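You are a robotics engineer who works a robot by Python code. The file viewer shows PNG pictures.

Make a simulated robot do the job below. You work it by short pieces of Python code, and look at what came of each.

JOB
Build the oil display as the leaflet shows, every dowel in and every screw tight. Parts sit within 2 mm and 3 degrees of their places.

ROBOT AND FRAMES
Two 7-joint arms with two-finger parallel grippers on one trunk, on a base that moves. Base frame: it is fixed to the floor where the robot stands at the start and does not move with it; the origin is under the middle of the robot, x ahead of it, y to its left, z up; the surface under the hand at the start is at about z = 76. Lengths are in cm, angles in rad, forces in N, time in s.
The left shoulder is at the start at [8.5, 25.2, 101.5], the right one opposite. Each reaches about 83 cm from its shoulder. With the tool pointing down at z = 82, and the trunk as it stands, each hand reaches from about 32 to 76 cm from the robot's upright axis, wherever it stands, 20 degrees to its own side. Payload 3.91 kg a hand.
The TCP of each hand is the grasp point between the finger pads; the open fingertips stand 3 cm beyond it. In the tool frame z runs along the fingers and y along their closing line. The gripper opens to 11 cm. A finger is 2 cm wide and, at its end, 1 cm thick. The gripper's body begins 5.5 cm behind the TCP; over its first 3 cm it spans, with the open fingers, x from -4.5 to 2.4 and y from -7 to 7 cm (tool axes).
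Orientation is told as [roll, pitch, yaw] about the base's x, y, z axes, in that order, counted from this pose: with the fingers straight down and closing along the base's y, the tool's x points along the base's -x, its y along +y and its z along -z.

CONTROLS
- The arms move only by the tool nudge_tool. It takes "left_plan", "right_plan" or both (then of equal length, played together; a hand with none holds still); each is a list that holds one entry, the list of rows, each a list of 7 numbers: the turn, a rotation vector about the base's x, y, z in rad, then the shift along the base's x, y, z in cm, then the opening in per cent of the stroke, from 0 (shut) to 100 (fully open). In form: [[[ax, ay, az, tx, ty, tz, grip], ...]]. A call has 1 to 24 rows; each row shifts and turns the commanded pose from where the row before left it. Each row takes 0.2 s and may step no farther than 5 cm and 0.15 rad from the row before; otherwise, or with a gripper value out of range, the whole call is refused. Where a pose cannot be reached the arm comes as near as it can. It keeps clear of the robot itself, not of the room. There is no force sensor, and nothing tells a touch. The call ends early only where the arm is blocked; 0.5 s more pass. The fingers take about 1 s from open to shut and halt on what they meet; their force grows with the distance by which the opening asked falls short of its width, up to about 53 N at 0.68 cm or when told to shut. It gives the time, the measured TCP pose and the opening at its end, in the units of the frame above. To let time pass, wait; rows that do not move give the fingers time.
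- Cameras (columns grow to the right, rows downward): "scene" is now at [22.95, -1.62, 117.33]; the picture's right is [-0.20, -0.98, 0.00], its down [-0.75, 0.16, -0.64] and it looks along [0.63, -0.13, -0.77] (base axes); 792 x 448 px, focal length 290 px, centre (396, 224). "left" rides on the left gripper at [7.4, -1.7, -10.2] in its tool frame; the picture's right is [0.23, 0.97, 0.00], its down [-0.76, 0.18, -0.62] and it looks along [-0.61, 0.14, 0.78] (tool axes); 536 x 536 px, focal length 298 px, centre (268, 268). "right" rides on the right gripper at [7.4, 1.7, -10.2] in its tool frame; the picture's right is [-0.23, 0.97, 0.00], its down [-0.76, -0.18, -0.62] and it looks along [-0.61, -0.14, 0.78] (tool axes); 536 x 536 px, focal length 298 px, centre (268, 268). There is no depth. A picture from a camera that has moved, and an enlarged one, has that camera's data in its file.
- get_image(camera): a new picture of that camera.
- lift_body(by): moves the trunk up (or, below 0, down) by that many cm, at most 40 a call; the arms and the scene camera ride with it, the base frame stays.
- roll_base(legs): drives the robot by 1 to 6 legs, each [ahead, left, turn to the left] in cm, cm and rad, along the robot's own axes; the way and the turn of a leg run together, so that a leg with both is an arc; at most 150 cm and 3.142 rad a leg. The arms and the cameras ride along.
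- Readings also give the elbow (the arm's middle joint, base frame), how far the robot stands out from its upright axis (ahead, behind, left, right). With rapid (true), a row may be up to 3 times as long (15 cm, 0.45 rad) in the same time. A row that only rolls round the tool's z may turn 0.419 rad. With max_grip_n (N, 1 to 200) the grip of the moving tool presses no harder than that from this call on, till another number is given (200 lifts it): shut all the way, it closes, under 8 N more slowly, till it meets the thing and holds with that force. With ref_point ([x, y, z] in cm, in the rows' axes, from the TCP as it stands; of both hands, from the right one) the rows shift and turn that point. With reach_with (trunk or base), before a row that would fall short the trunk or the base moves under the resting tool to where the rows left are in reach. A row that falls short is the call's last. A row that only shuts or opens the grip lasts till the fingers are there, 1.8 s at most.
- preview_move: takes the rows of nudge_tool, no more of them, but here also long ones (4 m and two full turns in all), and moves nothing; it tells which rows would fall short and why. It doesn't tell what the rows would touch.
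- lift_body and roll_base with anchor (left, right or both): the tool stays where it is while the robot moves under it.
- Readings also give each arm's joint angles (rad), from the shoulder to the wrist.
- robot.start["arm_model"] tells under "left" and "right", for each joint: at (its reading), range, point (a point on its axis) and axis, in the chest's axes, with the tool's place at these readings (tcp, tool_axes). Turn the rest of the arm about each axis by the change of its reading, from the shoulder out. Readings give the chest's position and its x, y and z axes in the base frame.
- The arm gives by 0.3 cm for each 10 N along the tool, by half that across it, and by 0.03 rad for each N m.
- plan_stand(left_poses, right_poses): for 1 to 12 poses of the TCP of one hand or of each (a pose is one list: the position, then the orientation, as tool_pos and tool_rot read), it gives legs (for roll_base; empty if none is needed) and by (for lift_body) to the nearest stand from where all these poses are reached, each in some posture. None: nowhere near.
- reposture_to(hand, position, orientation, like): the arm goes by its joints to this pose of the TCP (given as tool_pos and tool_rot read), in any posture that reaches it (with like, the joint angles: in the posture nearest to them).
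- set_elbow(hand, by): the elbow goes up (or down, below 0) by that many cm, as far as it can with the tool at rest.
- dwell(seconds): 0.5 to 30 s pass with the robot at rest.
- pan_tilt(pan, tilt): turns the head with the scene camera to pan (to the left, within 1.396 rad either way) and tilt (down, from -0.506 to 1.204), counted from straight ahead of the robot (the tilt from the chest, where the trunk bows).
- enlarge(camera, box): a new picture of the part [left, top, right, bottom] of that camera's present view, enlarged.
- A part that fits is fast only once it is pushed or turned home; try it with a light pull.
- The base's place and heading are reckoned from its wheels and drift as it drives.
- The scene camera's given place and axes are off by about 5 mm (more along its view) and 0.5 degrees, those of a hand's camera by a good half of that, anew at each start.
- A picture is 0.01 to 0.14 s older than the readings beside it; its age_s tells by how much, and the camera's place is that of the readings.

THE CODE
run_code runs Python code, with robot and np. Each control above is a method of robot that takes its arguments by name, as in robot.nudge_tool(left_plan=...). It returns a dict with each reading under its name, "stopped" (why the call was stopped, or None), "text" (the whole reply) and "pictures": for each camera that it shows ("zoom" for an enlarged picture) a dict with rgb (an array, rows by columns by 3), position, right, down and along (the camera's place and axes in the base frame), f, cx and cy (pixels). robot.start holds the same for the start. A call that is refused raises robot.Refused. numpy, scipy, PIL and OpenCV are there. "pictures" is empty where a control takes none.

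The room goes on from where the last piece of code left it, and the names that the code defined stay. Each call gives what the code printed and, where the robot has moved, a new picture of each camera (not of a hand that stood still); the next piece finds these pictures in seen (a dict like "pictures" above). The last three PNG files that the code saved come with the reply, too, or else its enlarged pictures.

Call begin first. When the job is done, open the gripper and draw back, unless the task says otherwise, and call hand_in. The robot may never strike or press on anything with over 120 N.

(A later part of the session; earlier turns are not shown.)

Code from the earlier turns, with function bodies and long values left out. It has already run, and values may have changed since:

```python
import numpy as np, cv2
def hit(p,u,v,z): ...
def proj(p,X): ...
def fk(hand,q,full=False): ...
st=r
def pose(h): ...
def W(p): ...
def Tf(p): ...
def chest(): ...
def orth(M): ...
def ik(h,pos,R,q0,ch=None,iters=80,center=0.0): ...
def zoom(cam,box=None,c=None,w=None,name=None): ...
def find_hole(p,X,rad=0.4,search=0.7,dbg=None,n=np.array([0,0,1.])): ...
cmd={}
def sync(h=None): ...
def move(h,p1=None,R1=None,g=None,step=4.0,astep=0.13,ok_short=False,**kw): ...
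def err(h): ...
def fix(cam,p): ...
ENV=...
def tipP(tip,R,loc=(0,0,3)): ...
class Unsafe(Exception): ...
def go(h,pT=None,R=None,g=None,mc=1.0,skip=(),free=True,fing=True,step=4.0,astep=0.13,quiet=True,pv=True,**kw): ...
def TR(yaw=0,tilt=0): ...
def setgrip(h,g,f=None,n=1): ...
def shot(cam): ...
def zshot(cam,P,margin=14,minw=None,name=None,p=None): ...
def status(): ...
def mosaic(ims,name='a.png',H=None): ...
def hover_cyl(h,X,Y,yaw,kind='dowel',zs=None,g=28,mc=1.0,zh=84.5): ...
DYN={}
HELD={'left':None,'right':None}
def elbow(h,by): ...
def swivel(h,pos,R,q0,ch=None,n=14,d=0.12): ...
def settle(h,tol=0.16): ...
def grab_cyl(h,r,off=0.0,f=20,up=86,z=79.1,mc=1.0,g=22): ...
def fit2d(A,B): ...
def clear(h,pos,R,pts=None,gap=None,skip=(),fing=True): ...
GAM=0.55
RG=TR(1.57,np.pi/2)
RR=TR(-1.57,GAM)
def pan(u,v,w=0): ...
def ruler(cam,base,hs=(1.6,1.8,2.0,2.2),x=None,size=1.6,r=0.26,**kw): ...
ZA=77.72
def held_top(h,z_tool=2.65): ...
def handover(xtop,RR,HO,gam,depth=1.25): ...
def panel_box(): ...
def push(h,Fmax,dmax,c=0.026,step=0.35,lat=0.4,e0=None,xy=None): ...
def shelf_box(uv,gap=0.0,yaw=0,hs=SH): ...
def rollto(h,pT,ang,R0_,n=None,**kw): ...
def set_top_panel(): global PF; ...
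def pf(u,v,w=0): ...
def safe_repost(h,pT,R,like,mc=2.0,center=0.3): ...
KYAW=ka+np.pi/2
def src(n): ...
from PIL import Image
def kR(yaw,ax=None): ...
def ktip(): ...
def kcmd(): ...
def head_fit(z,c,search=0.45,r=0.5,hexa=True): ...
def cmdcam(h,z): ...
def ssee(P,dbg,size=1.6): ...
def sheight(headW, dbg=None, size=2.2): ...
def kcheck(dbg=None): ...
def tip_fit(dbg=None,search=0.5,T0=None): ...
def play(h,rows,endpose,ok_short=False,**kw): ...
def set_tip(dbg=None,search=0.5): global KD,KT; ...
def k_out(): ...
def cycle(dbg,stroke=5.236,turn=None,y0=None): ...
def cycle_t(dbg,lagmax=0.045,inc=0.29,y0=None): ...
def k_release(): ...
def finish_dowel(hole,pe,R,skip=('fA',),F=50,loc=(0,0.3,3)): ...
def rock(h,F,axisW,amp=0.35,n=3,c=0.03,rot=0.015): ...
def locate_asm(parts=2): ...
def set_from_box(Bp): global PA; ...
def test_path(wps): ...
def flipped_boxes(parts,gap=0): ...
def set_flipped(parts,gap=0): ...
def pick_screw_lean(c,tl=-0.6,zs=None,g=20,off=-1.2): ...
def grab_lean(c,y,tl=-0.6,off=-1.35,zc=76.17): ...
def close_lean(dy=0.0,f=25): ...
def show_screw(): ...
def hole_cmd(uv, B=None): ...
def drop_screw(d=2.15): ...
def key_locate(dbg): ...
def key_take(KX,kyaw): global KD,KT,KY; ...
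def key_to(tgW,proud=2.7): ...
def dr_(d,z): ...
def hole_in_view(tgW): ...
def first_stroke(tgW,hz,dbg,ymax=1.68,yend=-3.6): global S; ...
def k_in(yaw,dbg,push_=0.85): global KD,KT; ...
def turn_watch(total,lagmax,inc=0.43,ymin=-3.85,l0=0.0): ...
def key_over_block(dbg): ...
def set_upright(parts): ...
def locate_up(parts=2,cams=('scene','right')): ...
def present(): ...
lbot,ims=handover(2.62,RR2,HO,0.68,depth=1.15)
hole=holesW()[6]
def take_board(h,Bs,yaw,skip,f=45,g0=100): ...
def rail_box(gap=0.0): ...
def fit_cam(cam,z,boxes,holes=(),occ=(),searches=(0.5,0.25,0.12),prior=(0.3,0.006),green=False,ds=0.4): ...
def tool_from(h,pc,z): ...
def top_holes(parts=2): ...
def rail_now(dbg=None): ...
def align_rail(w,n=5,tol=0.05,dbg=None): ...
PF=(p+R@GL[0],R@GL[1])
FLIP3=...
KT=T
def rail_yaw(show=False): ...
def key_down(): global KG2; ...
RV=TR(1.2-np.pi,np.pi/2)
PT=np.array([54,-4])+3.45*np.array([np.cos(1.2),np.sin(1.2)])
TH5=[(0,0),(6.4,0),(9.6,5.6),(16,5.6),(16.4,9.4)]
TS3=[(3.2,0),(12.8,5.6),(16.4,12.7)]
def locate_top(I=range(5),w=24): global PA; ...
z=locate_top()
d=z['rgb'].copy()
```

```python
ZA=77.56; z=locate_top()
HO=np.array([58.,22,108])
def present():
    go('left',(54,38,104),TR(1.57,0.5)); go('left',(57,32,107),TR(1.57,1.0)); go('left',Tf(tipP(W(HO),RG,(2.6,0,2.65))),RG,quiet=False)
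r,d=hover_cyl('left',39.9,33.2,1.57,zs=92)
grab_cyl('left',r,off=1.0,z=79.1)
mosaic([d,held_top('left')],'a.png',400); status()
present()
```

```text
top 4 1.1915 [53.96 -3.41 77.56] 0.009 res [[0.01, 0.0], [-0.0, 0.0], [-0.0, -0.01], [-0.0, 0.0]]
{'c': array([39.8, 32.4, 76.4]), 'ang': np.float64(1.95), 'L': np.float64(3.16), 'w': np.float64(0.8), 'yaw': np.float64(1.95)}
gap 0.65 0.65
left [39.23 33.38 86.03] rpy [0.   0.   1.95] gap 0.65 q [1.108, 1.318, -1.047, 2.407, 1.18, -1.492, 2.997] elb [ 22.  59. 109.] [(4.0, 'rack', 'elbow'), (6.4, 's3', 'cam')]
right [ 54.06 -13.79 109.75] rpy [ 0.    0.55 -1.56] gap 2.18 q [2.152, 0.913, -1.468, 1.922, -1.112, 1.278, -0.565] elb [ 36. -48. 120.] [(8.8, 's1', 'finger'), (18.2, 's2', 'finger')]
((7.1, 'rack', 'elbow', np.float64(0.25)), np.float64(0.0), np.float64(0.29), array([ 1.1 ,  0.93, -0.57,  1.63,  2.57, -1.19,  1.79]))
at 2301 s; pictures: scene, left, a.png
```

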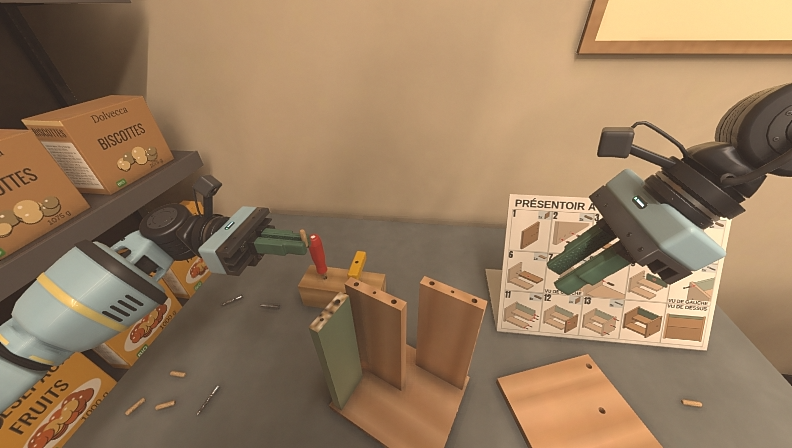

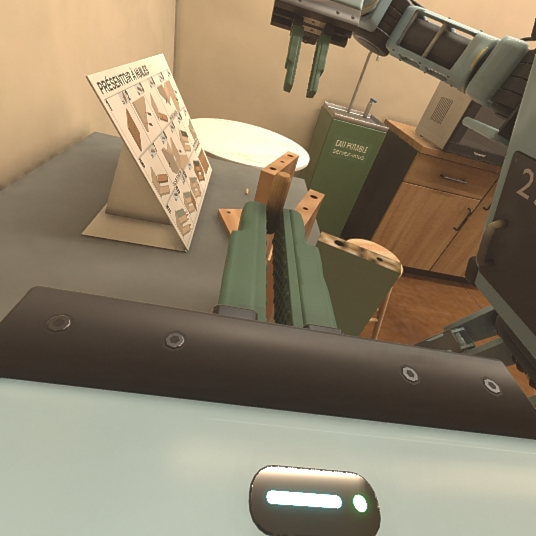

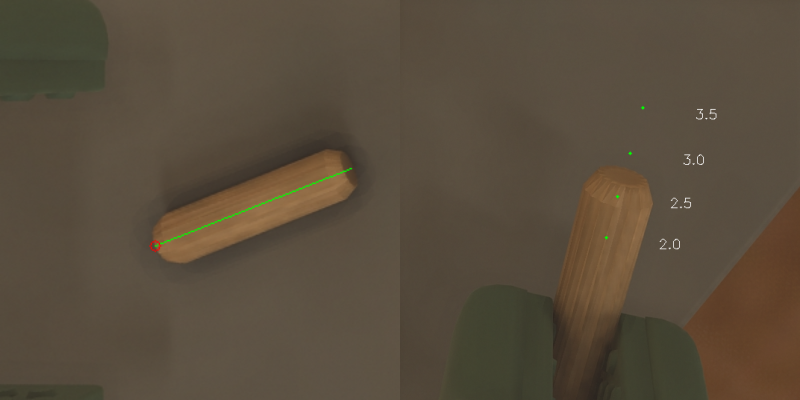

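```python
def boards(): return [shelf_box((3.2,0)),shelf_box((12.8,5.6)),rail_box(),panel_box()]
FREE=[0,1,2,3,4]
def servo_top(h,loc,target,dbg,tol=0.05,n=6,box_=(60,0,500,400)):
    for k in range(n):
        z=fix(h,zoom(h,list(box_))); pc,d,inf=fit_cam(h,z,boards(),holes=[pan(*TH5[i],24) for i in FREE],prior=(0.25,0.003),ds=0.3); tp,tR=tool_from(h,pc,z)
        e=target-(tp+tR@loc); print(' servo',Tf(e).round(3),inf)
        if np.linalg.norm(e)>1.0: raise Unsafe('servo error too large')
        if np.linalg.norm(e[:2])<tol and abs(e[2])<0.2: dbg.append(d); return True
        if abs(e[2])<0.2: e[2]=0
        if k<n-1: move(h,cmd[h][0]+e*(1 if np.linalg.norm(e)>0.2 else 0.7))
    dbg.append(d); return False
def dowel_over(i,xtop):
    global lbot,hole
    go('right',(56,4,114),RR,g=20)
    lbot,ims=handover(xtop,RR,HO,GAM); hole=pan(*TH5[i],24)
    go('left',(56,34,106),TR(1.57,1.1))
    go('right',Tf(tipP(hole+[0,0,4],RR,lbot))); go('right',Tf(tipP(hole+[0,0,0.8],RR,lbot)),skip=('fs1','fs2','fs3'),step=1.5)
    dbg=[]; ok=servo_top('right',lbot,hole+[0,0,.5],dbg); ssee(hole+[0,0,.5],dbg,1.8); mosaic(ims+dbg,'a.png',400); return ok
print(dowel_over(4,2.7))
```

```text
top shift [ 0.02 -0.2   0.  ]
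ltop [0.18 0.01 1.92] gap 0.62
 servo [ 0.219 -0.079 -0.276] (101, 1, 0.008)
 servo [-0.02   0.036 -0.009] (96, 1, 0.005)
True
at 2312 s; pictures: scene, right, left, a.png
```

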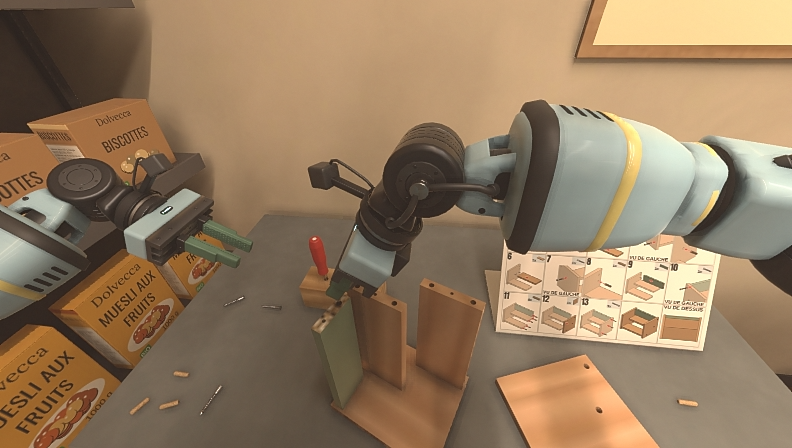

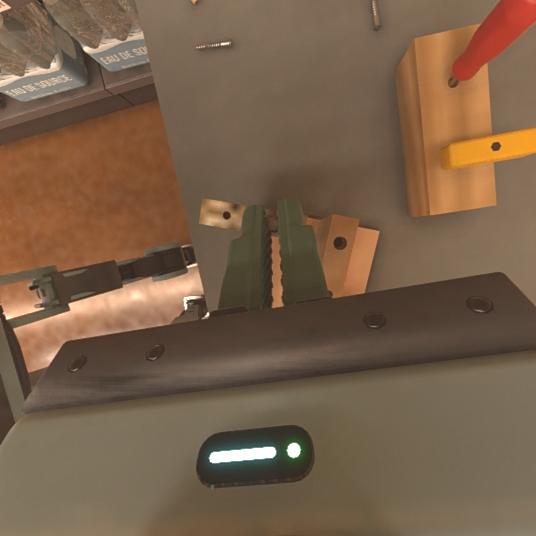

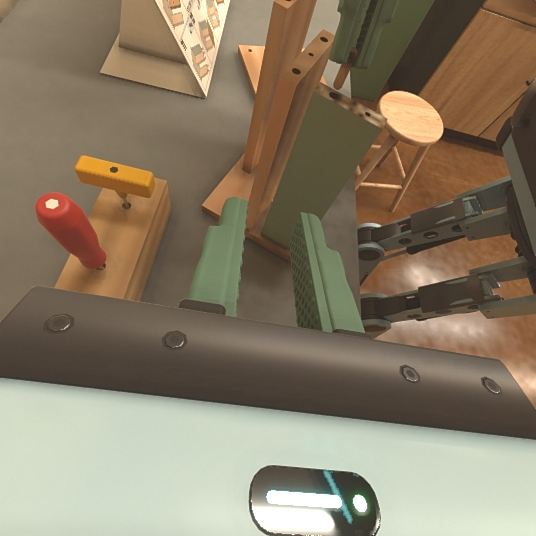

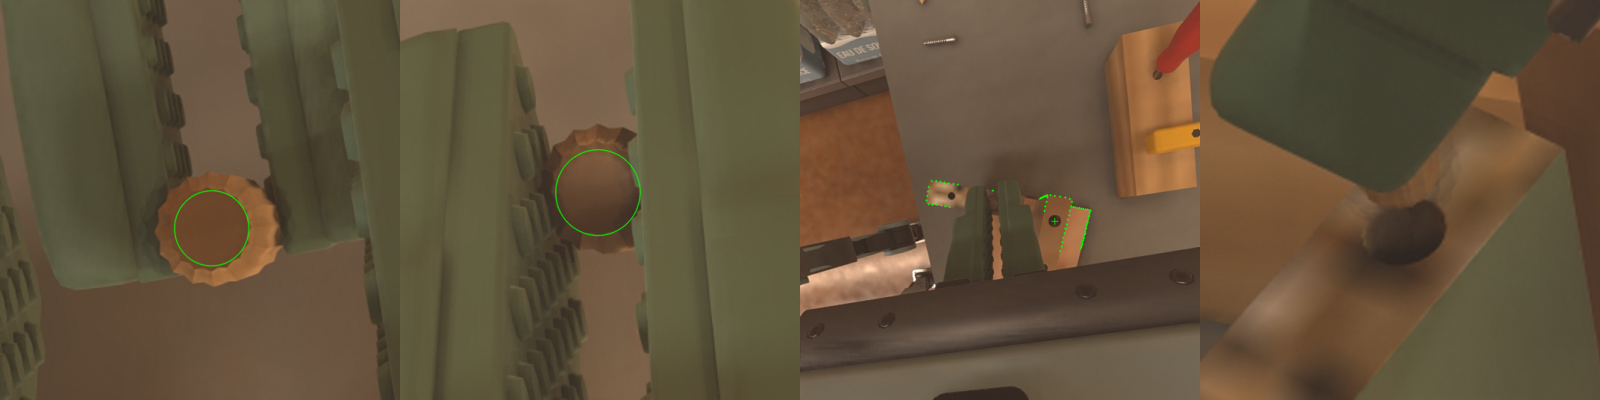

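```python
def dowel_in(i,F=78):
    global FREE
    pe=push('right',46,1.8)
    move('right',pe,step=0.5); setgrip('right',18); move('right',cmd['right'][0]+[0,0,3.5],step=1.5); sync('right'); setgrip('right',0,f=200)
    FREE=[k for k in FREE if k!=i]; sk=('fs1','fs2','fs3'); R=TR(-1.57,0.05); loc=(0,0.3,3); top=hole+[0,0,1.8]
    go('right',Tf(tipP(top+[0,0,2],R,loc)),R,skip=sk); go('right',Tf(tipP(top+[0,0,0.6],R,loc)),R,skip=sk,step=2); settle('right'); p0=cmd['right'][0].copy()
    pe=push('right',F,2.2,c=0.03,step=0.45); move('right',pe,step=0.5); move('right',p0+[0,0,2.5],step=1)
    go('right',(54,-8,112),RR,g=20)
    locate_top(FREE if len(FREE)>=2 else range(5),24) if len(FREE)>=2 else None
    return ruler('scene',pan(*TH5[i],24),hs=(0.9,1.1,1.3,1.5),x=np.zeros(6),size=1.3)
d=dowel_in(4); mosaic([d],'a.png',448)
```

```text
push (N,d,dx,dy) [(3, -0.1, -0.01, -0.0), (-3, 0.44, -0.01, 0.06), (-3, 0.78, -0.14, 0.01), (0, 1.04, -0.15, 0.06), (8, 1.19, -0.06, -0.04), (15, 1.34, 0.03, 0.05), (19, 1.59, -0.07, 0.08), (29, 1.6, -0.13, 0.02), (32, 1.77, 0.04, 0.02)]
settle [ 0.07  0.04 -0.18] -> [-0.04 -0.02  0.12]
push (N,d,dx,dy) [(2, -0.06, -0.02, -0.01), (0, 0.46, -0.08, -0.0), (12, 0.54, 0.07, 0.03), (26, 0.56, 0.07, 0.02), (35, 0.74, -0.02, 0.14), (42, 0.97, -0.0, 0.02), (55, 1.05, -0.09, 0.01), (61, 1.31, -0.02, 0.01), (67, 1.57, -0.07, 0.02), (73, 1.73, 0.03, 0.09), (79, 1.73, 0.04, 0.09)]
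top 4 1.1913 [53.96 -3.35 77.56] 0.012 res [[0.01, 0.01], [-0.0, 0.0], [-0.0, -0.01], [-0.01, 0.0]]
at 2334 s; pictures: scene, right, a.png
```

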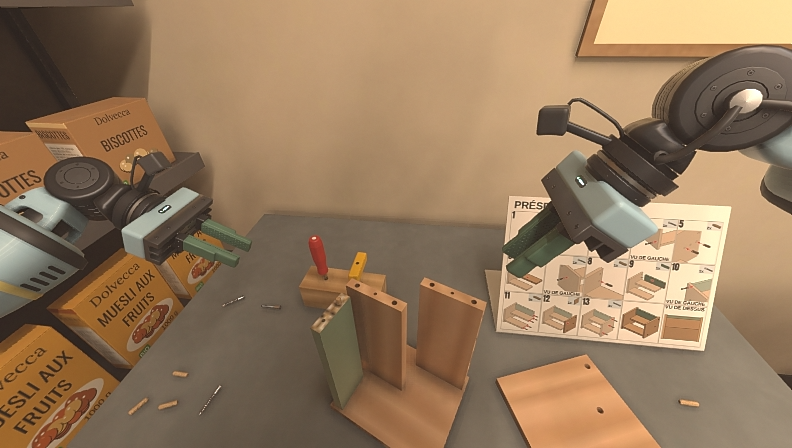

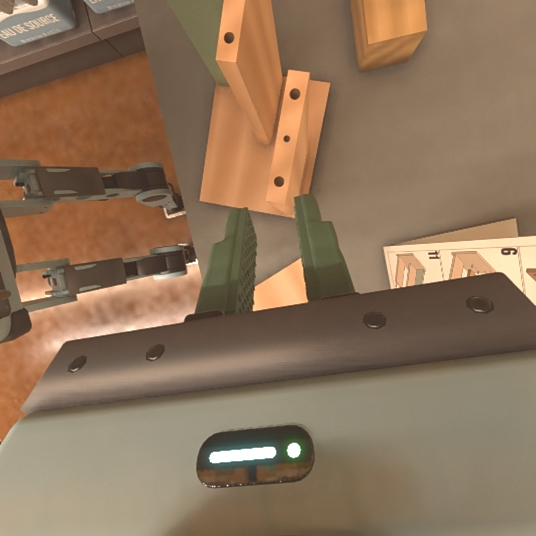

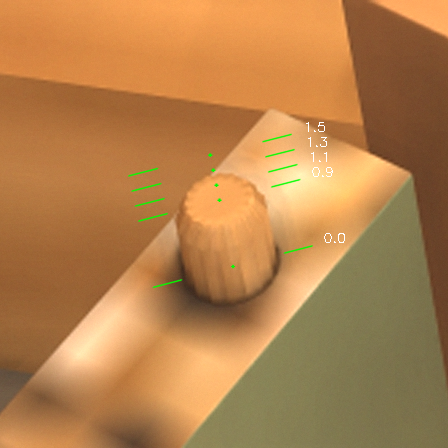

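```python
def fetch(X,Y,yaw):
    go('left',(52,40,100),TR(1.57,0.4),g=28)
    r,d=hover_cyl('left',X,Y,yaw,zs=93)
    grab_cyl('left',r,off=1.0,z=79.1); status()
    mosaic([d,held_top('left')],'a.png',400); present()
fetch(48.6,50.6,1.57)
```

```text
{'c': array([48.72, 50.73, 76.4 ]), 'ang': np.float64(1.58), 'L': np.float64(3.2), 'w': np.float64(0.8), 'yaw': np.float64(1.58)}
gap 0.65 0.65
left [48.52 51.74 85.98] rpy [ 0.   -0.    1.58] gap 0.65 q [1.011, 1.417, -0.824, 1.808, 1.388, -1.382, 1.939] elb [ 19.  60. 111.] [(2.9, 'rack', 'elbow'), (15.5, 'table', 'body')]
right [ 54.06  -8.07 112.05] rpy [-0.    0.55 -1.57] gap 2.2 q [2.224, 0.761, -1.492, 1.883, -1.108, 1.239, -0.438] elb [ 39. -44. 122.] [(7.8, 's1', 'finger'), (14.3, 's2', 'finger')]
((7.2, 's2', 'finger', np.float64(1.0)), np.float64(0.0), np.float64(0.37), array([ 1.04,  0.87, -0.47,  1.62,  2.49, -1.24,  1.84]))
at 2347 s; pictures: scene, left, a.png
```

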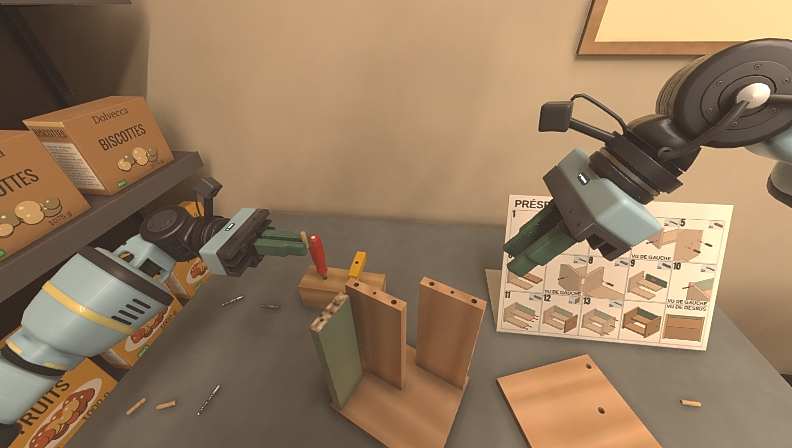

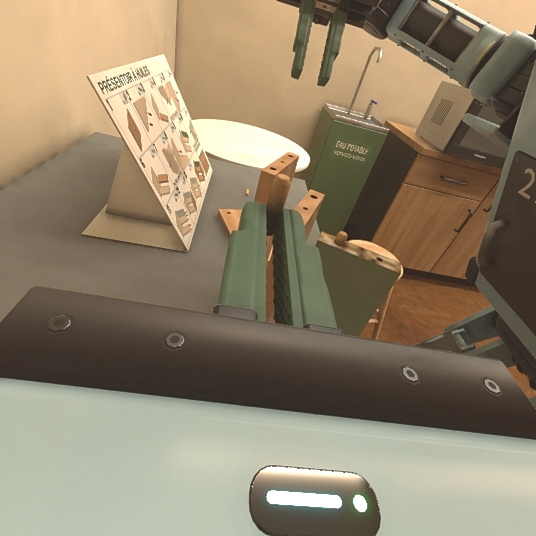

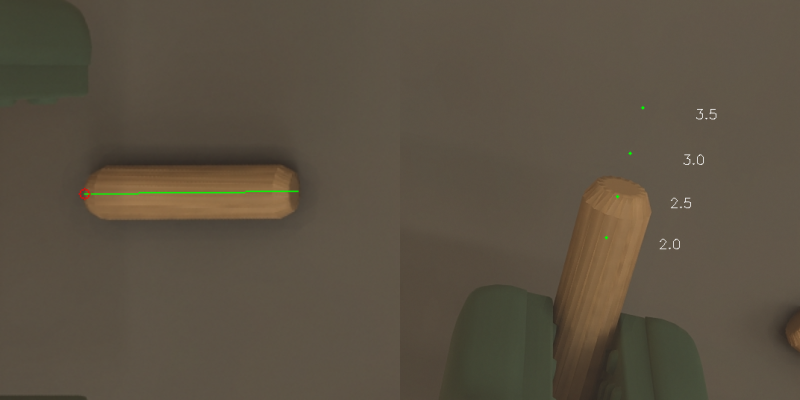

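```python
ok=dowel_over(3,2.6); print(ok); assert ok
d=dowel_in(3); mosaic([d],'b.png',400)
```

```text
top shift [ 0.18 -0.25  0.  ]
ltop [ 0.2  -0.01  1.99] gap 0.61
 servo [ 0.16  -0.18  -0.353] (92, 0, 0.006)
 servo [0.028 0.024 0.169] (85, 0, 0.01)
True
push (N,d,dx,dy) [(1, -0.04, 0.09, 0.05), (-3, 0.43, -0.0, -0.06), (-3, 0.78, -0.17, 0.06), (3, 0.95, -0.0, 0.01), (5, 1.25, 0.01, -0.1), (11, 1.44, -0.03, -0.09), (22, 1.52, 0.05, -0.19), (26, 1.74, 0.02, -0.18), (30, 1.75, -0.05, -0.08), (32, 1.79, -0.05, -0.08)]
settle [ 0.17 -0.03 -0.09] -> [-0.11  0.03 -0.  ]
push (N,d,dx,dy) [(0, 0.0, -0.05, 0.01), (-1, 0.5, -0.07, -0.0), (11, 0.55, -0.06, 0.0), (29, 0.45, -0.1, 0.01), (38, 0.64, -0.15, 0.04), (48, 0.8, -0.25, 0.04), (54, 1.05, -0.18, 0.05), (61, 1.31, -0.02, -0.06), (68, 1.54, -0.01, 0.05), (74, 1.67, -0.1, 0.05), (77, 1.71, -0.1, 0.04)]
top 3 1.1905 [54.   -3.35 77.56] 0.009 res [[0.01, 0.0], [-0.0, 0.0], [-0.01, -0.01]]
at 2382 s; pictures: scene, left, a.png, b.png
```

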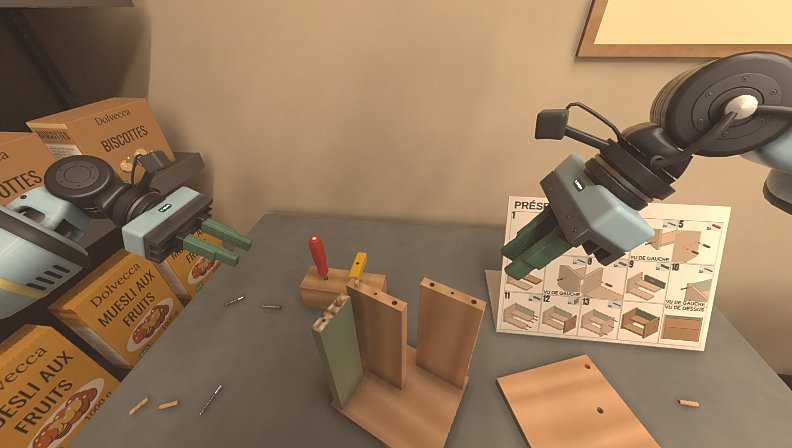

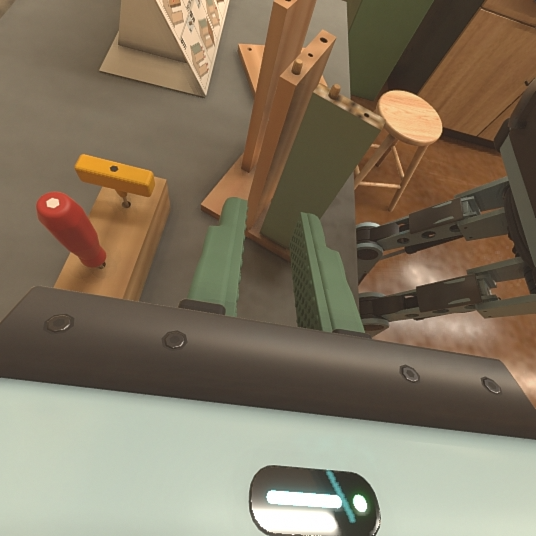

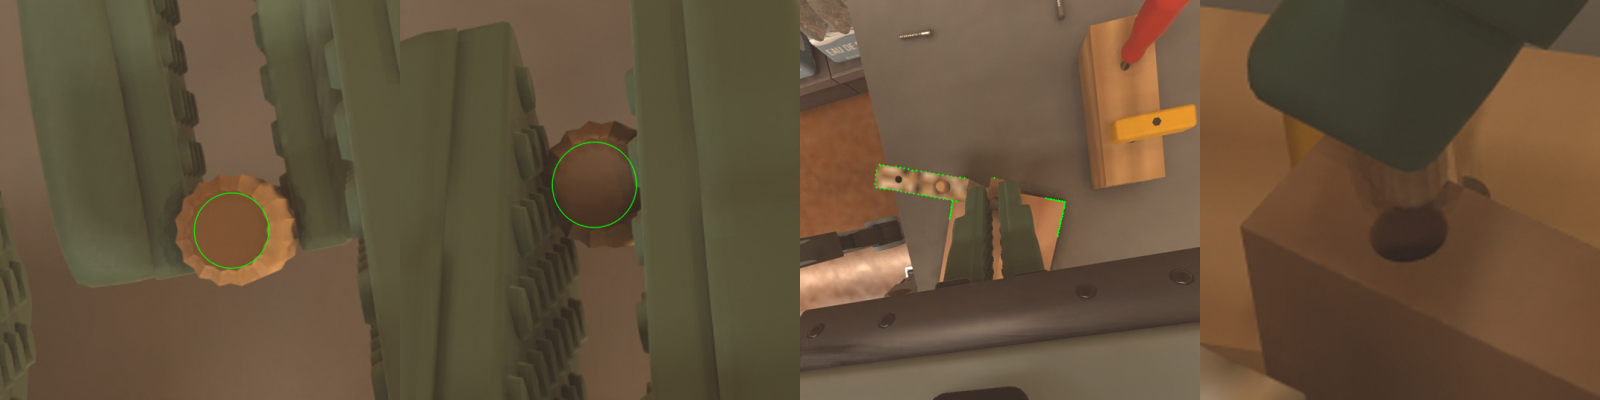

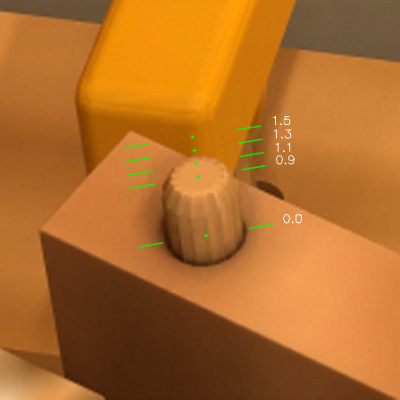

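```python
print(FREE); status()
for c,yaw in (((43.4,49.6),1.9),((42.6,54.6),2.5),((42.6,54.6),-0.65)):
    for z in (93,79.1):
        p=W((*c,z)); R=TR(yaw); q,e,m,pts=ik('left',p,R,[1.01,1.42,-.82,1.8,1.39,-1.38,1.94+(yaw-1.58)]); print(c,yaw,z,q.round(2),round(m,2),Tf(pts[3]).round(0),clear('left',p,R,pts,gap=3)[:2])
print(ENV['rack']); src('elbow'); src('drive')
```

```text
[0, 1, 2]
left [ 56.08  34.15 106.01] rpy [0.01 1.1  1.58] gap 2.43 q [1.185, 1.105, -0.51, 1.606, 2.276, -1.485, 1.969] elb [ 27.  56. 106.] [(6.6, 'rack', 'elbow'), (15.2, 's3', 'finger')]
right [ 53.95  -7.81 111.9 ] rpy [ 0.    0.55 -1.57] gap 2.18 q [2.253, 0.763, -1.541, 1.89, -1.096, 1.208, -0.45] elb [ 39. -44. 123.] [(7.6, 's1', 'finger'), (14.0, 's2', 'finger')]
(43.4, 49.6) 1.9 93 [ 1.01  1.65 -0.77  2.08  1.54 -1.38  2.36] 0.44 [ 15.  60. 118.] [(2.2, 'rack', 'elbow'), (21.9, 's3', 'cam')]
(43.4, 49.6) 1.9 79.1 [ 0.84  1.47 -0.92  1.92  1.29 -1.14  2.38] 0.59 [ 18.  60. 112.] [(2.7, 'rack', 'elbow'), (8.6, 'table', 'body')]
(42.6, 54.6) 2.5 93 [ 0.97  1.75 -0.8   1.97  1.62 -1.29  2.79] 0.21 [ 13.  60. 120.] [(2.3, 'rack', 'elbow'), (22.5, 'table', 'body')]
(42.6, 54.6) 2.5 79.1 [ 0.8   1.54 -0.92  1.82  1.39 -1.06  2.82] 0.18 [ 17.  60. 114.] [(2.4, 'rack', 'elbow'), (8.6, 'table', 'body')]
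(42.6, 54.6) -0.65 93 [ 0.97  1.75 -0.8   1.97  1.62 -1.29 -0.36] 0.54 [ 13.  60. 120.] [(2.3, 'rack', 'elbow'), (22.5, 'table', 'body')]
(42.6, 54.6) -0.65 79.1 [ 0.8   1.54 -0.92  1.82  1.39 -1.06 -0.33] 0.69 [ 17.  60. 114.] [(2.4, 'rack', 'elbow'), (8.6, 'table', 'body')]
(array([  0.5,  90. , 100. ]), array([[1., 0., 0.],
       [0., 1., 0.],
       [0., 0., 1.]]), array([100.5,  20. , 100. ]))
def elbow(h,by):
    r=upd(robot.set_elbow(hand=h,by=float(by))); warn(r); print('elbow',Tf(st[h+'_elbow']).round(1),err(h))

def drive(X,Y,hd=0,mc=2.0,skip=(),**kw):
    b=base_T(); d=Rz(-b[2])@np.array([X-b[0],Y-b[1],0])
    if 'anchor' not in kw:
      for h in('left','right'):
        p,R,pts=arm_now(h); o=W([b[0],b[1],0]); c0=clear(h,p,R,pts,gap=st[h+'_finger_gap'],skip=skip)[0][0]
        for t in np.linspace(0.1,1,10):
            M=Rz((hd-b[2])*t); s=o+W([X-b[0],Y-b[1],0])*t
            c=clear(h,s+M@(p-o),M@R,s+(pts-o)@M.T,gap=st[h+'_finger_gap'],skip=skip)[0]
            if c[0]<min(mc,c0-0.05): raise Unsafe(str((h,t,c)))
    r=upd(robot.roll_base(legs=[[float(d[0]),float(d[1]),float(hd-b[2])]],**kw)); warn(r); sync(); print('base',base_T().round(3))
at 2382 s; pictures: none, as the robot has not moved
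```

```python
fetch(43.4,49.6,1.8)
```

```text
{'c': array([43.4 , 48.86, 76.4 ]), 'ang': np.float64(2.02), 'L': np.float64(3.18), 'w': np.float64(0.81), 'yaw': np.float64(2.02)}
gap 0.65 0.65
left [42.94 49.69 85.99] rpy [ 0.   -0.    2.02] gap 0.65 q [0.883, 1.597, -0.841, 2.035, 1.414, -1.225, 2.492] elb [ 16.  60. 116.] [(2.3, 'rack', 'elbow'), (15.5, 'table', 'body')]
right [ 53.97  -8.03 111.91] rpy [ 0.    0.55 -1.57] gap 2.18 q [2.251, 0.763, -1.541, 1.89, -1.096, 1.206, -0.45] elb [ 39. -44. 123.] [(7.6, 's1', 'finger'), (14.2, 's2', 'finger')]
((7.2, 's2', 'finger', np.float64(1.0)), np.float64(0.0), np.float64(0.43), array([ 1.  ,  0.83, -0.4 ,  1.62,  2.43, -1.27,  1.88]))
at 2395 s; pictures: scene, left, a.png
```

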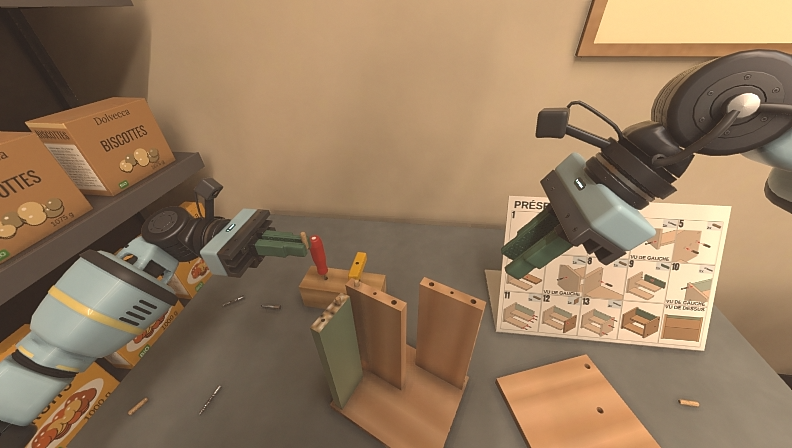

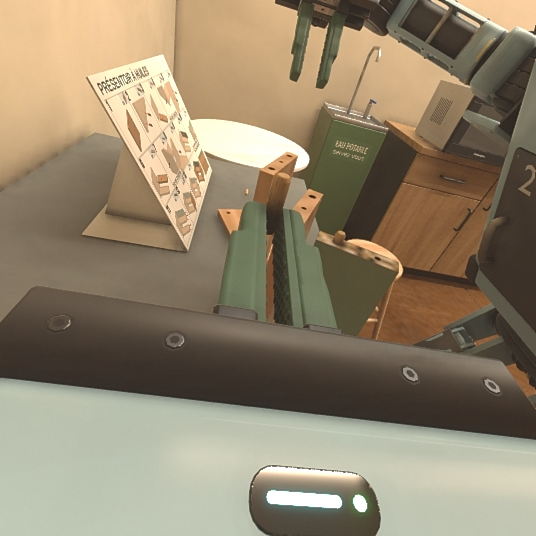

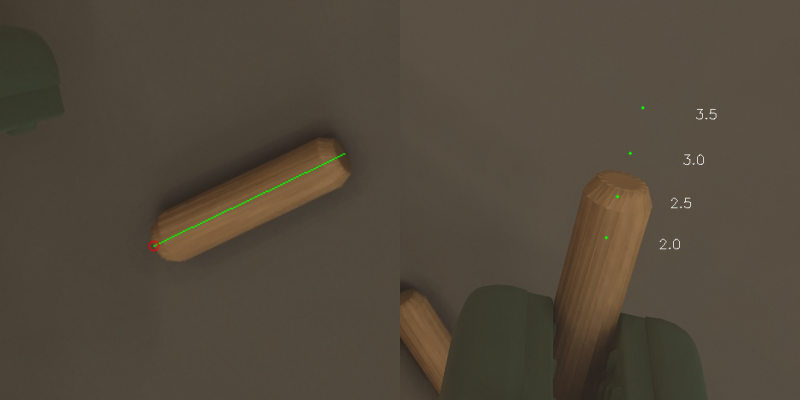

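```python
ok=dowel_over(2,2.67); print(ok); assert ok
d=dowel_in(2); mosaic([d],'b.png',400)
fetch(42.5,54.2,2.45)
```

```text
settle [0.04 0.12 0.2 ] -> [ 0.05 -0.03 -0.12]
top shift [-0.06 -0.09 -0.  ]
ltop [ 0.22 -0.05  1.92] gap 0.62
 servo [ 0.198 -0.19  -0.004] (447, 0, 0.013)
 servo [-0.063  0.11  -0.011] (456, 0, 0.014)
 servo [ 0.047  0.02  -0.014] (454, 0, 0.013)
 servo [ 0.048  0.022 -0.013] (447, 0, 0.013)
 servo [-0.05  -0.005 -0.021] (460, 0, 0.013)
True
push (N,d,dx,dy) [(-1, 0.04, 0.03, -0.08), (-3, 0.45, -0.02, 0.01), (1, 0.65, -0.04, -0.05), (-1, 1.08, -0.04, -0.07), (7, 1.21, -0.12, 0.06), (4, 1.63, 0.03, -0.08), (14, 1.59, -0.05, -0.12), (23, 1.62, -0.16, 0.11), (21, 1.91, -0.09, -0.13)]
push (N,d,dx,dy) [(0, -0.03, 0.02, -0.02), (1, 0.41, -0.04, -0.03), (15, 0.44, -0.06, 0.02), (21, 0.7, -0.05, 0.04), (34, 0.77, -0.03, 0.12), (46, 0.85, -0.05, 0.0), (55, 1.02, -0.15, -0.0), (58, 1.39, -0.14, -0.06), (66, 1.59, -0.03, -0.02), (75, 1.69, 0.04, 0.11)]
top 2 1.1887 [54.06 -3.45 77.56] 0.005 res [[0.01, -0.0], [-0.01, -0.0]]
{'c': array([42.28, 54.07, 76.4 ]), 'ang': np.float64(2.74), 'L': np.float64(3.21), 'w': np.float64(0.81), 'yaw': np.float64(2.74)}
gap 0.65 0.65
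left [41.41 54.47 85.9 ] rpy [0.   0.   2.74] gap 0.65 q [-0.211, 2.342, -0.454, 1.95, 2.302, -0.361, 2.681] elb [ 29.  52. 133.] [(8.8, 'rack', 'body'), (15.4, 'table', 'body')]
right [ 53.89  -8.08 112.05] rpy [ 0.    0.55 -1.57] gap 2.21 q [2.22, 0.761, -1.513, 1.887, -1.11, 1.223, -0.449] elb [ 39. -44. 123.] [(7.8, 's1', 'finger'), (14.2, 's2', 'finger')]
((6.0, 'rack', 'elbow', np.float64(0.5)), np.float64(12.88), np.float64(0.0), array([-1.15,  2.01,  1.52,  1.6 ,  2.86, -1.07,  1.32]))
Traceback (most recent call last):
  File "code237", line 3, in <module>
    fetch(42.5,54.2,2.45)
    ~~~~~^^^^^^^^^^^^^^^^
  File "code233", line 5, in fetch
    mosaic([d,held_top('left')],'a.png',400); present()
                                              ~~~~~~~^^
  File "code230", line 4, in present
    go('left',(54,38,104),TR(1.57,0.5)); go('left',(57,32,107),TR(1.57,1.0)); go('left',Tf(tipP(W(HO),RG,(2.6,0,2.65))),RG,quiet=False)
                                                                              ~~^^^^^^^^^^^^^^^^^^^^^^^^^^^^^^^^^^^^^^^^^^^^^^^^^^^^^^^
  File "code36", line 23, in go
    if 'every' not in t: raise Unsafe(t)
                         ^^^^^^^^^^^^^^^
Unsafe: left hand would fall short: row 1 (row 1: joint 1, 5 at its end (1 is at the shoulder); short by 3.8 cm and 0.297 rad; another posture of the arm reaches the last pose; with reach_with the robot looks for a place from which the rows are in reach)
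at 2447 s; pictures: scene, left, b.png, a.png
```

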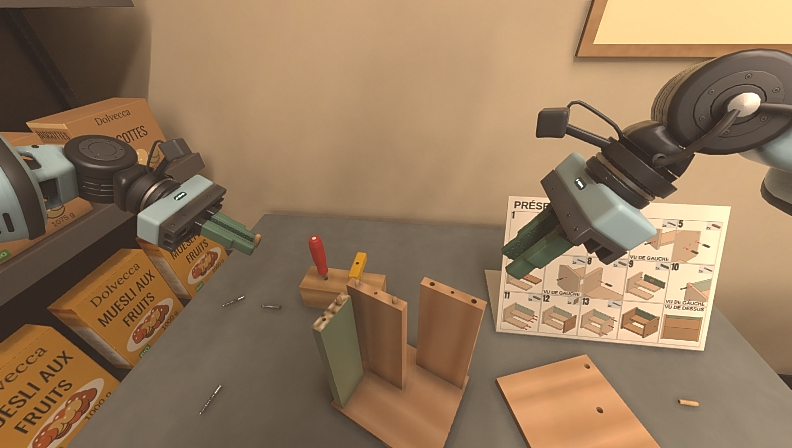

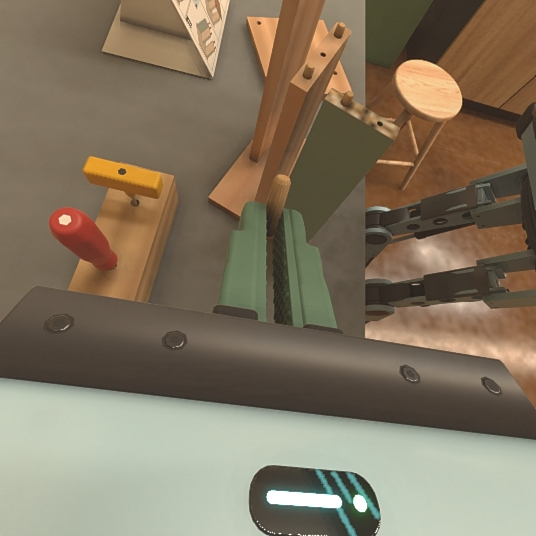

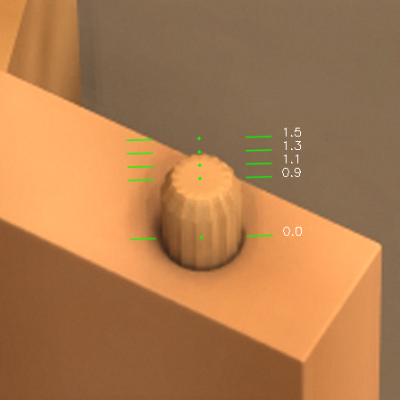

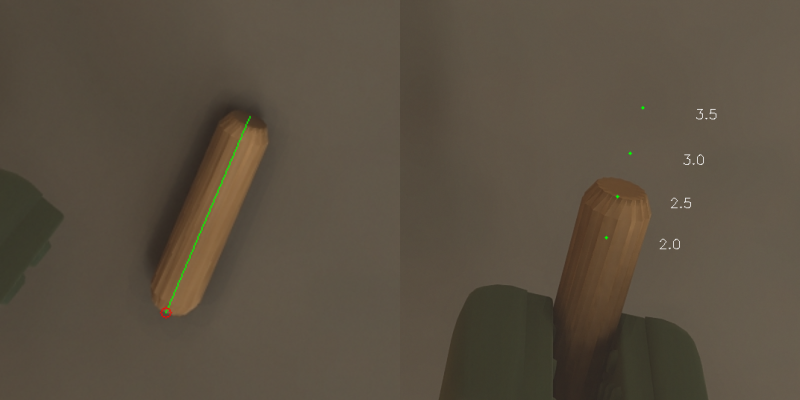

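```python
status()
try:
    safe_repost('left',(56,34,110),TR(1.57,0.8),[1.3,1.1,-.7,1.65,2.2,-1.4,2.0])
    go('left',(57,32,107),TR(1.57,1.0)); go('left',Tf(tipP(W(HO),RG,(2.6,0,2.65))),RG,quiet=False)
except Exception as e: print('ERR',e)
status(); mosaic([held_top('left')],'a.png',400)
```

```text
left [ 56.95  32.13 107.03] rpy [-0.    1.    1.57] gap 0.65 q [-0.536, 2.004, 0.777, 1.632, 2.857, -1.136, 1.562] elb [ 28.  56. 124.] [(6.6, 'rack', 'elbow'), (14.3, 's3', 'finger')]
right [ 53.85  -8.1  112.08] rpy [ 0.    0.55 -1.57] gap 2.21 q [2.231, 0.761, -1.508, 1.887, -1.107, 1.23, -0.445] elb [ 39. -44. 123.] [(7.8, 's1', 'finger'), (14.2, 's2', 'finger')]
repost [ 1.66  1.18 -0.93  1.65  2.18 -1.53  2.1 ] 0.48 (2.4, 'rack', 'elbow', np.float64(0.5), array([ 51.,  46., 108.]))
[-0.115, 2.08, 0.529, 1.667, 2.786, -1.223, 1.702]
((5.7, 'rack', 'elbow', np.float64(0.5)), np.float64(11.72), np.float64(0.0), array([-1.15,  1.99,  1.57,  1.64,  2.86, -1.06,  1.37]))
ERR left hand would fall short: row 1 (row 1: joint 1, 5 at its end (1 is at the shoulder); short by 3.1 cm and 0.262 rad; another posture of the arm reaches the last pose; with reach_with the robot looks for a place from which the rows are in reach)
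left [ 56.89  32.07 106.99] rpy [-0.    1.    1.57] gap 0.65 q [-0.463, 1.998, 0.768, 1.646, 2.848, -1.154, 1.597] elb [ 28.  56. 123.] [(6.4, 'rack', 'elbow'), (14.3, 's3', 'finger')]
right [ 53.88  -8.08 112.04] rpy [ 0.    0.55 -1.57] gap 2.21 q [2.375, 0.761, -1.611, 1.883, -1.023, 1.19, -0.471] elb [ 39. -44. 124.] [(7.7, 's1', 'finger'), (14.2, 's2', 'finger')]
at 2453 s; pictures: scene, a.png
```

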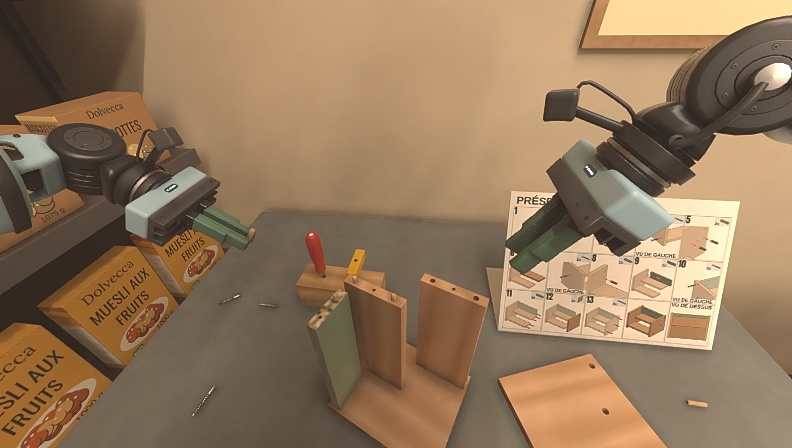

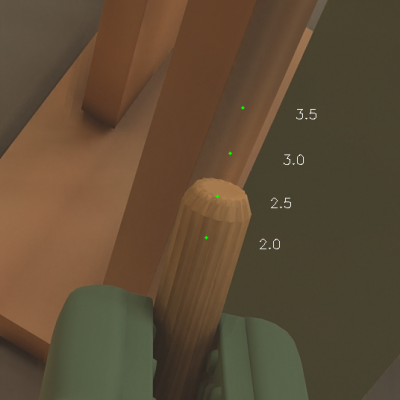

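```python
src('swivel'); print(st['chest position'])
def trace(h,p,R,sgn,n=40):
    q=np.array(st[h+'_joint angles']); q,e,m,pts=ik(h,p,R,q); out=[]; prevn=None
    for i in range(n):
        pp,Rc,pt,axs=fk(h,q,True); J=np.r_[np.cross(axs,pp-pt).T/30,axs.T]; nv=np.linalg.svd(J)[2][-1]
        nv=nv*np.sign(nv[0])*sgn if prevn is None else nv*np.sign(nv@prevn); prevn=nv
        q,e,m,pts=ik(h,p,R,q+0.15*nv)
        if i%3==0 or m<0.01: print(q.round(2),round(m,2),Tf(pts[3]).round(1))
        if m<0.01 or e>0.1: break
p,R=cmd['left']; trace('left',p,R,+1)
```

```text
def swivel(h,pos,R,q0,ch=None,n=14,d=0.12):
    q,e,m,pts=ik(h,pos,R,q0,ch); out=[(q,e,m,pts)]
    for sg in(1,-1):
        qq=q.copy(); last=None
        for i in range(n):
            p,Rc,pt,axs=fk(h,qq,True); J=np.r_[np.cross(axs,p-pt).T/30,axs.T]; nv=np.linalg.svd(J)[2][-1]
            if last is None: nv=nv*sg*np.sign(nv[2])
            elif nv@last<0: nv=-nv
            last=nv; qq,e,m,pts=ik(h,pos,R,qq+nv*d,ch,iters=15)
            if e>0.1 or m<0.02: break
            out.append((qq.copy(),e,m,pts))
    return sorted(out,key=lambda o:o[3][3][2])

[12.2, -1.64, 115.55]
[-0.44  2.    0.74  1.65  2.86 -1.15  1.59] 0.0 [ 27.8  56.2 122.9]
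at 2453 s; pictures: none, as the robot has not moved
```

```python
go('left',(54,38,100),TR(1.57,0.2),quiet=False); status()
p,R=cmd['left']; trace('left',p,R,+1,n=30)
```

```text
((6.4, 'rack', 'elbow', np.float64(0.17)), np.float64(0.0), np.float64(0.42), array([-0.17,  2.15,  0.44,  1.87,  2.15, -1.1 ,  2.02]))
left [54.   38.16 99.93] rpy [0.   0.2  1.57] gap 0.65 q [-0.284, 2.108, 0.518, 1.864, 2.086, -1.117, 2.051] elb [ 28.  55. 128.] [(7.9, 'rack', 'elbow'), (16.9, 'red', 'body')]
right [ 53.9   -8.11 112.04] rpy [ 0.    0.55 -1.57] gap 2.21 q [2.328, 0.761, -1.623, 1.887, -1.044, 1.169, -0.482] elb [ 38. -44. 124.] [(7.8, 's1', 'finger'), (14.2, 's2', 'finger')]
[-0.24  2.17  0.43  1.86  2.15 -1.06  2.01] 0.4 [ 27.9  53.8 129.9]
[-0.14  2.35  0.2   1.86  2.38 -0.9   1.85] 0.22 [ 28.9  50.2 134.6]
[-0.12  2.53  0.03  1.86  2.66 -0.79  1.63] 0.03 [ 30.3  45.9 138. ]
[-0.12  2.57 -0.    1.86  2.71 -0.77  1.59] 0.0 [ 30.6  45.  138.5]
at 2455 s; pictures: scene, left
```

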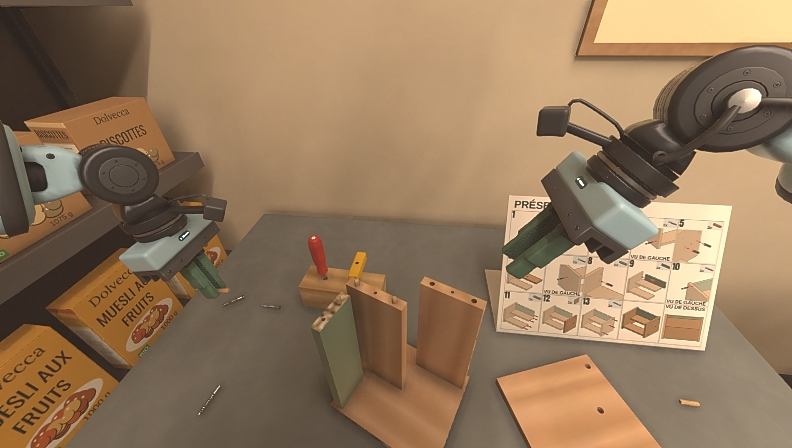

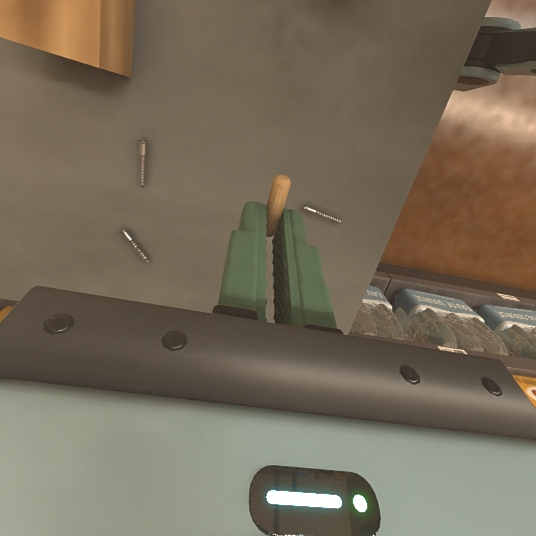

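```python
qa=np.array(st['left_joint angles']); qb=np.array([1.0,1.42,-.8,1.9,1.4,-1.4,2.1]); cp,C=chest(); C=orth(C)
for pT_ in ((54,38,100),(48,44,96),(45,48,94),(44,50,92),(42,44,96),(42,50,96)):
    p=W(pT_); R=TR(1.57,0); A=swivel('left',p,R,qa,n=20); Bq=swivel('left',p,R,qb,n=20)
    best=min(((np.abs(a[0]-b[0]).max(),a,b) for a in A for b in Bq),key=lambda t:t[0]); print(pT_,round(best[0],2),best[1][0].round(2),Tf(best[1][3][3]).round(0),best[2][0].round(2),'lowest of A',A[0][0].round(2),Tf(A[0][3][3]).round(0))
```

```text
(54, 38, 100) 1.54 [-0.14  2.5   0.17  1.91  2.26 -0.88  2.01] [ 31.  47. 137.] [ 1.4   1.03 -0.7   1.91  1.38 -1.98  2.28] lowest of A [-1.08  1.97  1.58  1.91  1.62 -1.63  2.31] [ 29.  56. 117.]
(48, 44, 96) 0.89 [-0.05  2.    0.2   2.05  1.79 -1.13  2.15] [ 23.  57. 128.] [ 0.84  1.14 -0.21  2.05  1.32 -1.96  2.14] lowest of A [-1.09  1.71  1.48  2.05  1.56 -1.53  2.19] [ 21.  59. 116.]
(45, 48, 94) 0.17 [ 0.25  1.63  0.04  2.07  1.56 -1.42  2.08] [ 17.  60. 118.] [ 0.41  1.52 -0.05  2.07  1.49 -1.54  2.07] lowest of A [-1.06  1.57  1.39  2.07  1.52 -1.48  2.08] [ 17.  60. 116.]
(44, 50, 92) 0.52 [ 0.13  1.37  0.27  2.05  1.38 -1.64  1.99] [ 15.  60. 110.] [ 0.32  1.83 -0.25  2.05  1.65 -1.14  2.01] lowest of A [ 0.38  1.04  0.27  2.05  1.17 -1.98  1.88] [ 16.  56. 100.]
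(42, 44, 96) 0.02 [ 0.18  2.35 -0.27  2.25  1.99 -0.71  2.05] [ 22.  51. 137.] [ 0.17  2.37 -0.28  2.25  2.01 -0.69  2.03] lowest of A [ 2.05  1.6  -1.66  2.25  1.55 -1.54  2.22] [ 16.  60. 116.]
(42, 50, 96) 0.86 [ 0.26  1.16  0.42  2.12  1.33 -1.97  1.95] [ 14.  58. 104.] [ 0.53  1.97 -0.42  2.12  1.77 -1.11  1.97] lowest of A [ 0.26  1.16  0.42  2.12  1.33 -1.97  1.95] [ 14.  58. 104.]
at 2455 s; pictures: none, as the robot has not moved
```

```python
elbow('left',6); go('left',(48,42,97),TR(1.57,0),quiet=False); go('left',(41,43,96),TR(1.57,0),quiet=False); print(st['left_joint angles'],Tf(st['left_elbow']))
if st['left_joint angles'][2]<0:
    elbow('left',123-st['left_elbow'][2]); print(st['left_joint angles'])
    go('left',(48,38,100),TR(1.57,0.2),quiet=False)
status()
```

```text
elbow [ 28.8  51.2 133.7] (array([ 0.03,  0.12, -0.05]), array([-0.002,  0.001,  0.003]))
((11.7, 'rack', 'elbow', np.float64(0.33)), np.float64(0.0), np.float64(0.2), array([-0.01,  2.37, -0.03,  2.09,  2.08, -0.79,  2.05]))
((10.2, 'rack', 'elbow', np.float64(1.0)), np.float64(0.0), np.float64(0.21), array([ 0.22,  2.29, -0.27,  2.3 ,  1.9 , -0.76,  2.14]))
[0.211, 2.292, -0.258, 2.299, 1.888, -0.763, 2.149] [ 21.039  52.649 136.34 ]
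elbow [ 16.5  59.4 123.3] (array([0.1 , 0.04, 0.02]), array([ 0.001, -0.002,  0.001]))
[0.457, 1.812, -0.213, 2.299, 1.634, -1.279, 2.262]
((2.8, 'rack', 'elbow', np.float64(0.25)), np.float64(0.0), np.float64(0.43), array([-0.08,  1.95,  0.39,  2.09,  1.97, -1.17,  2.16]))
left [48.07 37.85 99.82] rpy [-0.    0.2   1.57] gap 0.65 q [-0.073, 1.981, 0.361, 2.087, 1.983, -1.138, 2.159] elb [ 23.  57. 127.] [(5.5, 'rack', 'elbow'), (15.6, 's3', 'cam')]
right [ 53.86  -8.05 112.01] rpy [ 0.    0.55 -1.57] gap 2.21 q [2.323, 0.761, -1.625, 1.887, -1.045, 1.168, -0.482] elb [ 38. -44. 125.] [(7.7, 's1', 'finger'), (14.2, 's2', 'finger')]
at 2461 s; pictures: scene, left
```

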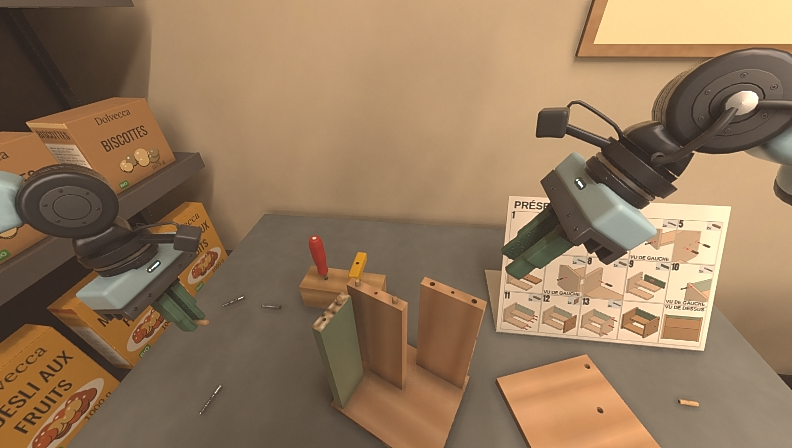

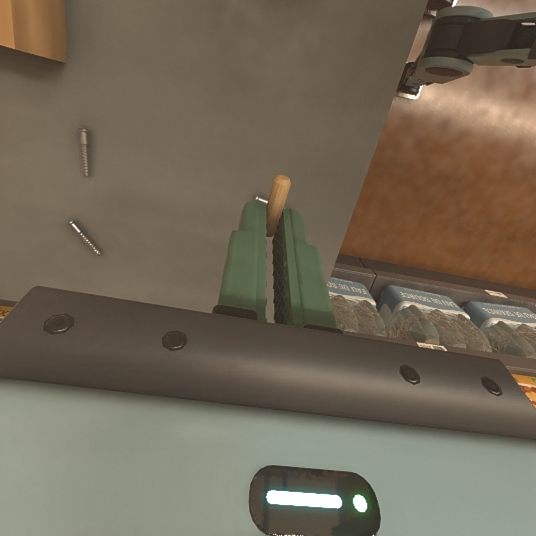

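```python
go('left',(42,43.5,96),TR(1.57,0),quiet=False); print(st['left_joint angles'],Tf(st['left_elbow']))
elbow('left',110-st['left_elbow'][2]); print(st['left_joint angles'])
if st['left_joint angles'][1]<1.5:
    go('left',(50,39,99),TR(1.57,0.3),quiet=False)
status()
```

```text
((2.5, 'rack', 'elbow', np.float64(1.0)), np.float64(0.0), np.float64(0.26), array([ 0.43,  1.72, -0.14,  2.26,  1.6 , -1.38,  2.24]))
[0.401, 1.799, -0.136, 2.264, 1.644, -1.297, 2.244] [ 16.737  59.344 123.   ]
!! left hand out of reach, approached as far as the arm can: row 1
elbow [ 16.3  60.3 116.5] (array([ 0.13, -0.03, -0.01]), array([-0.002,  0.   ,  0.002]))
[0.45, 1.539, -0.148, 2.238, 1.492, -1.524, 2.244]
left [42.14 43.39 95.95] rpy [-0.    0.    1.57] gap 0.65 q [0.45, 1.539, -0.148, 2.238, 1.492, -1.524, 2.244] elb [ 16.  60. 117.] [(2.2, 'rack', 'elbow'), (15.9, 's3', 'cam')]
right [ 53.93  -7.94 111.88] rpy [ 0.    0.55 -1.57] gap 2.21 q [2.222, 0.761, -1.595, 1.885, -1.096, 1.168, -0.483] elb [ 38. -44. 125.] [(7.6, 's1', 'finger'), (14.0, 's2', 'finger')]
at 2464 s; pictures: scene, left
```

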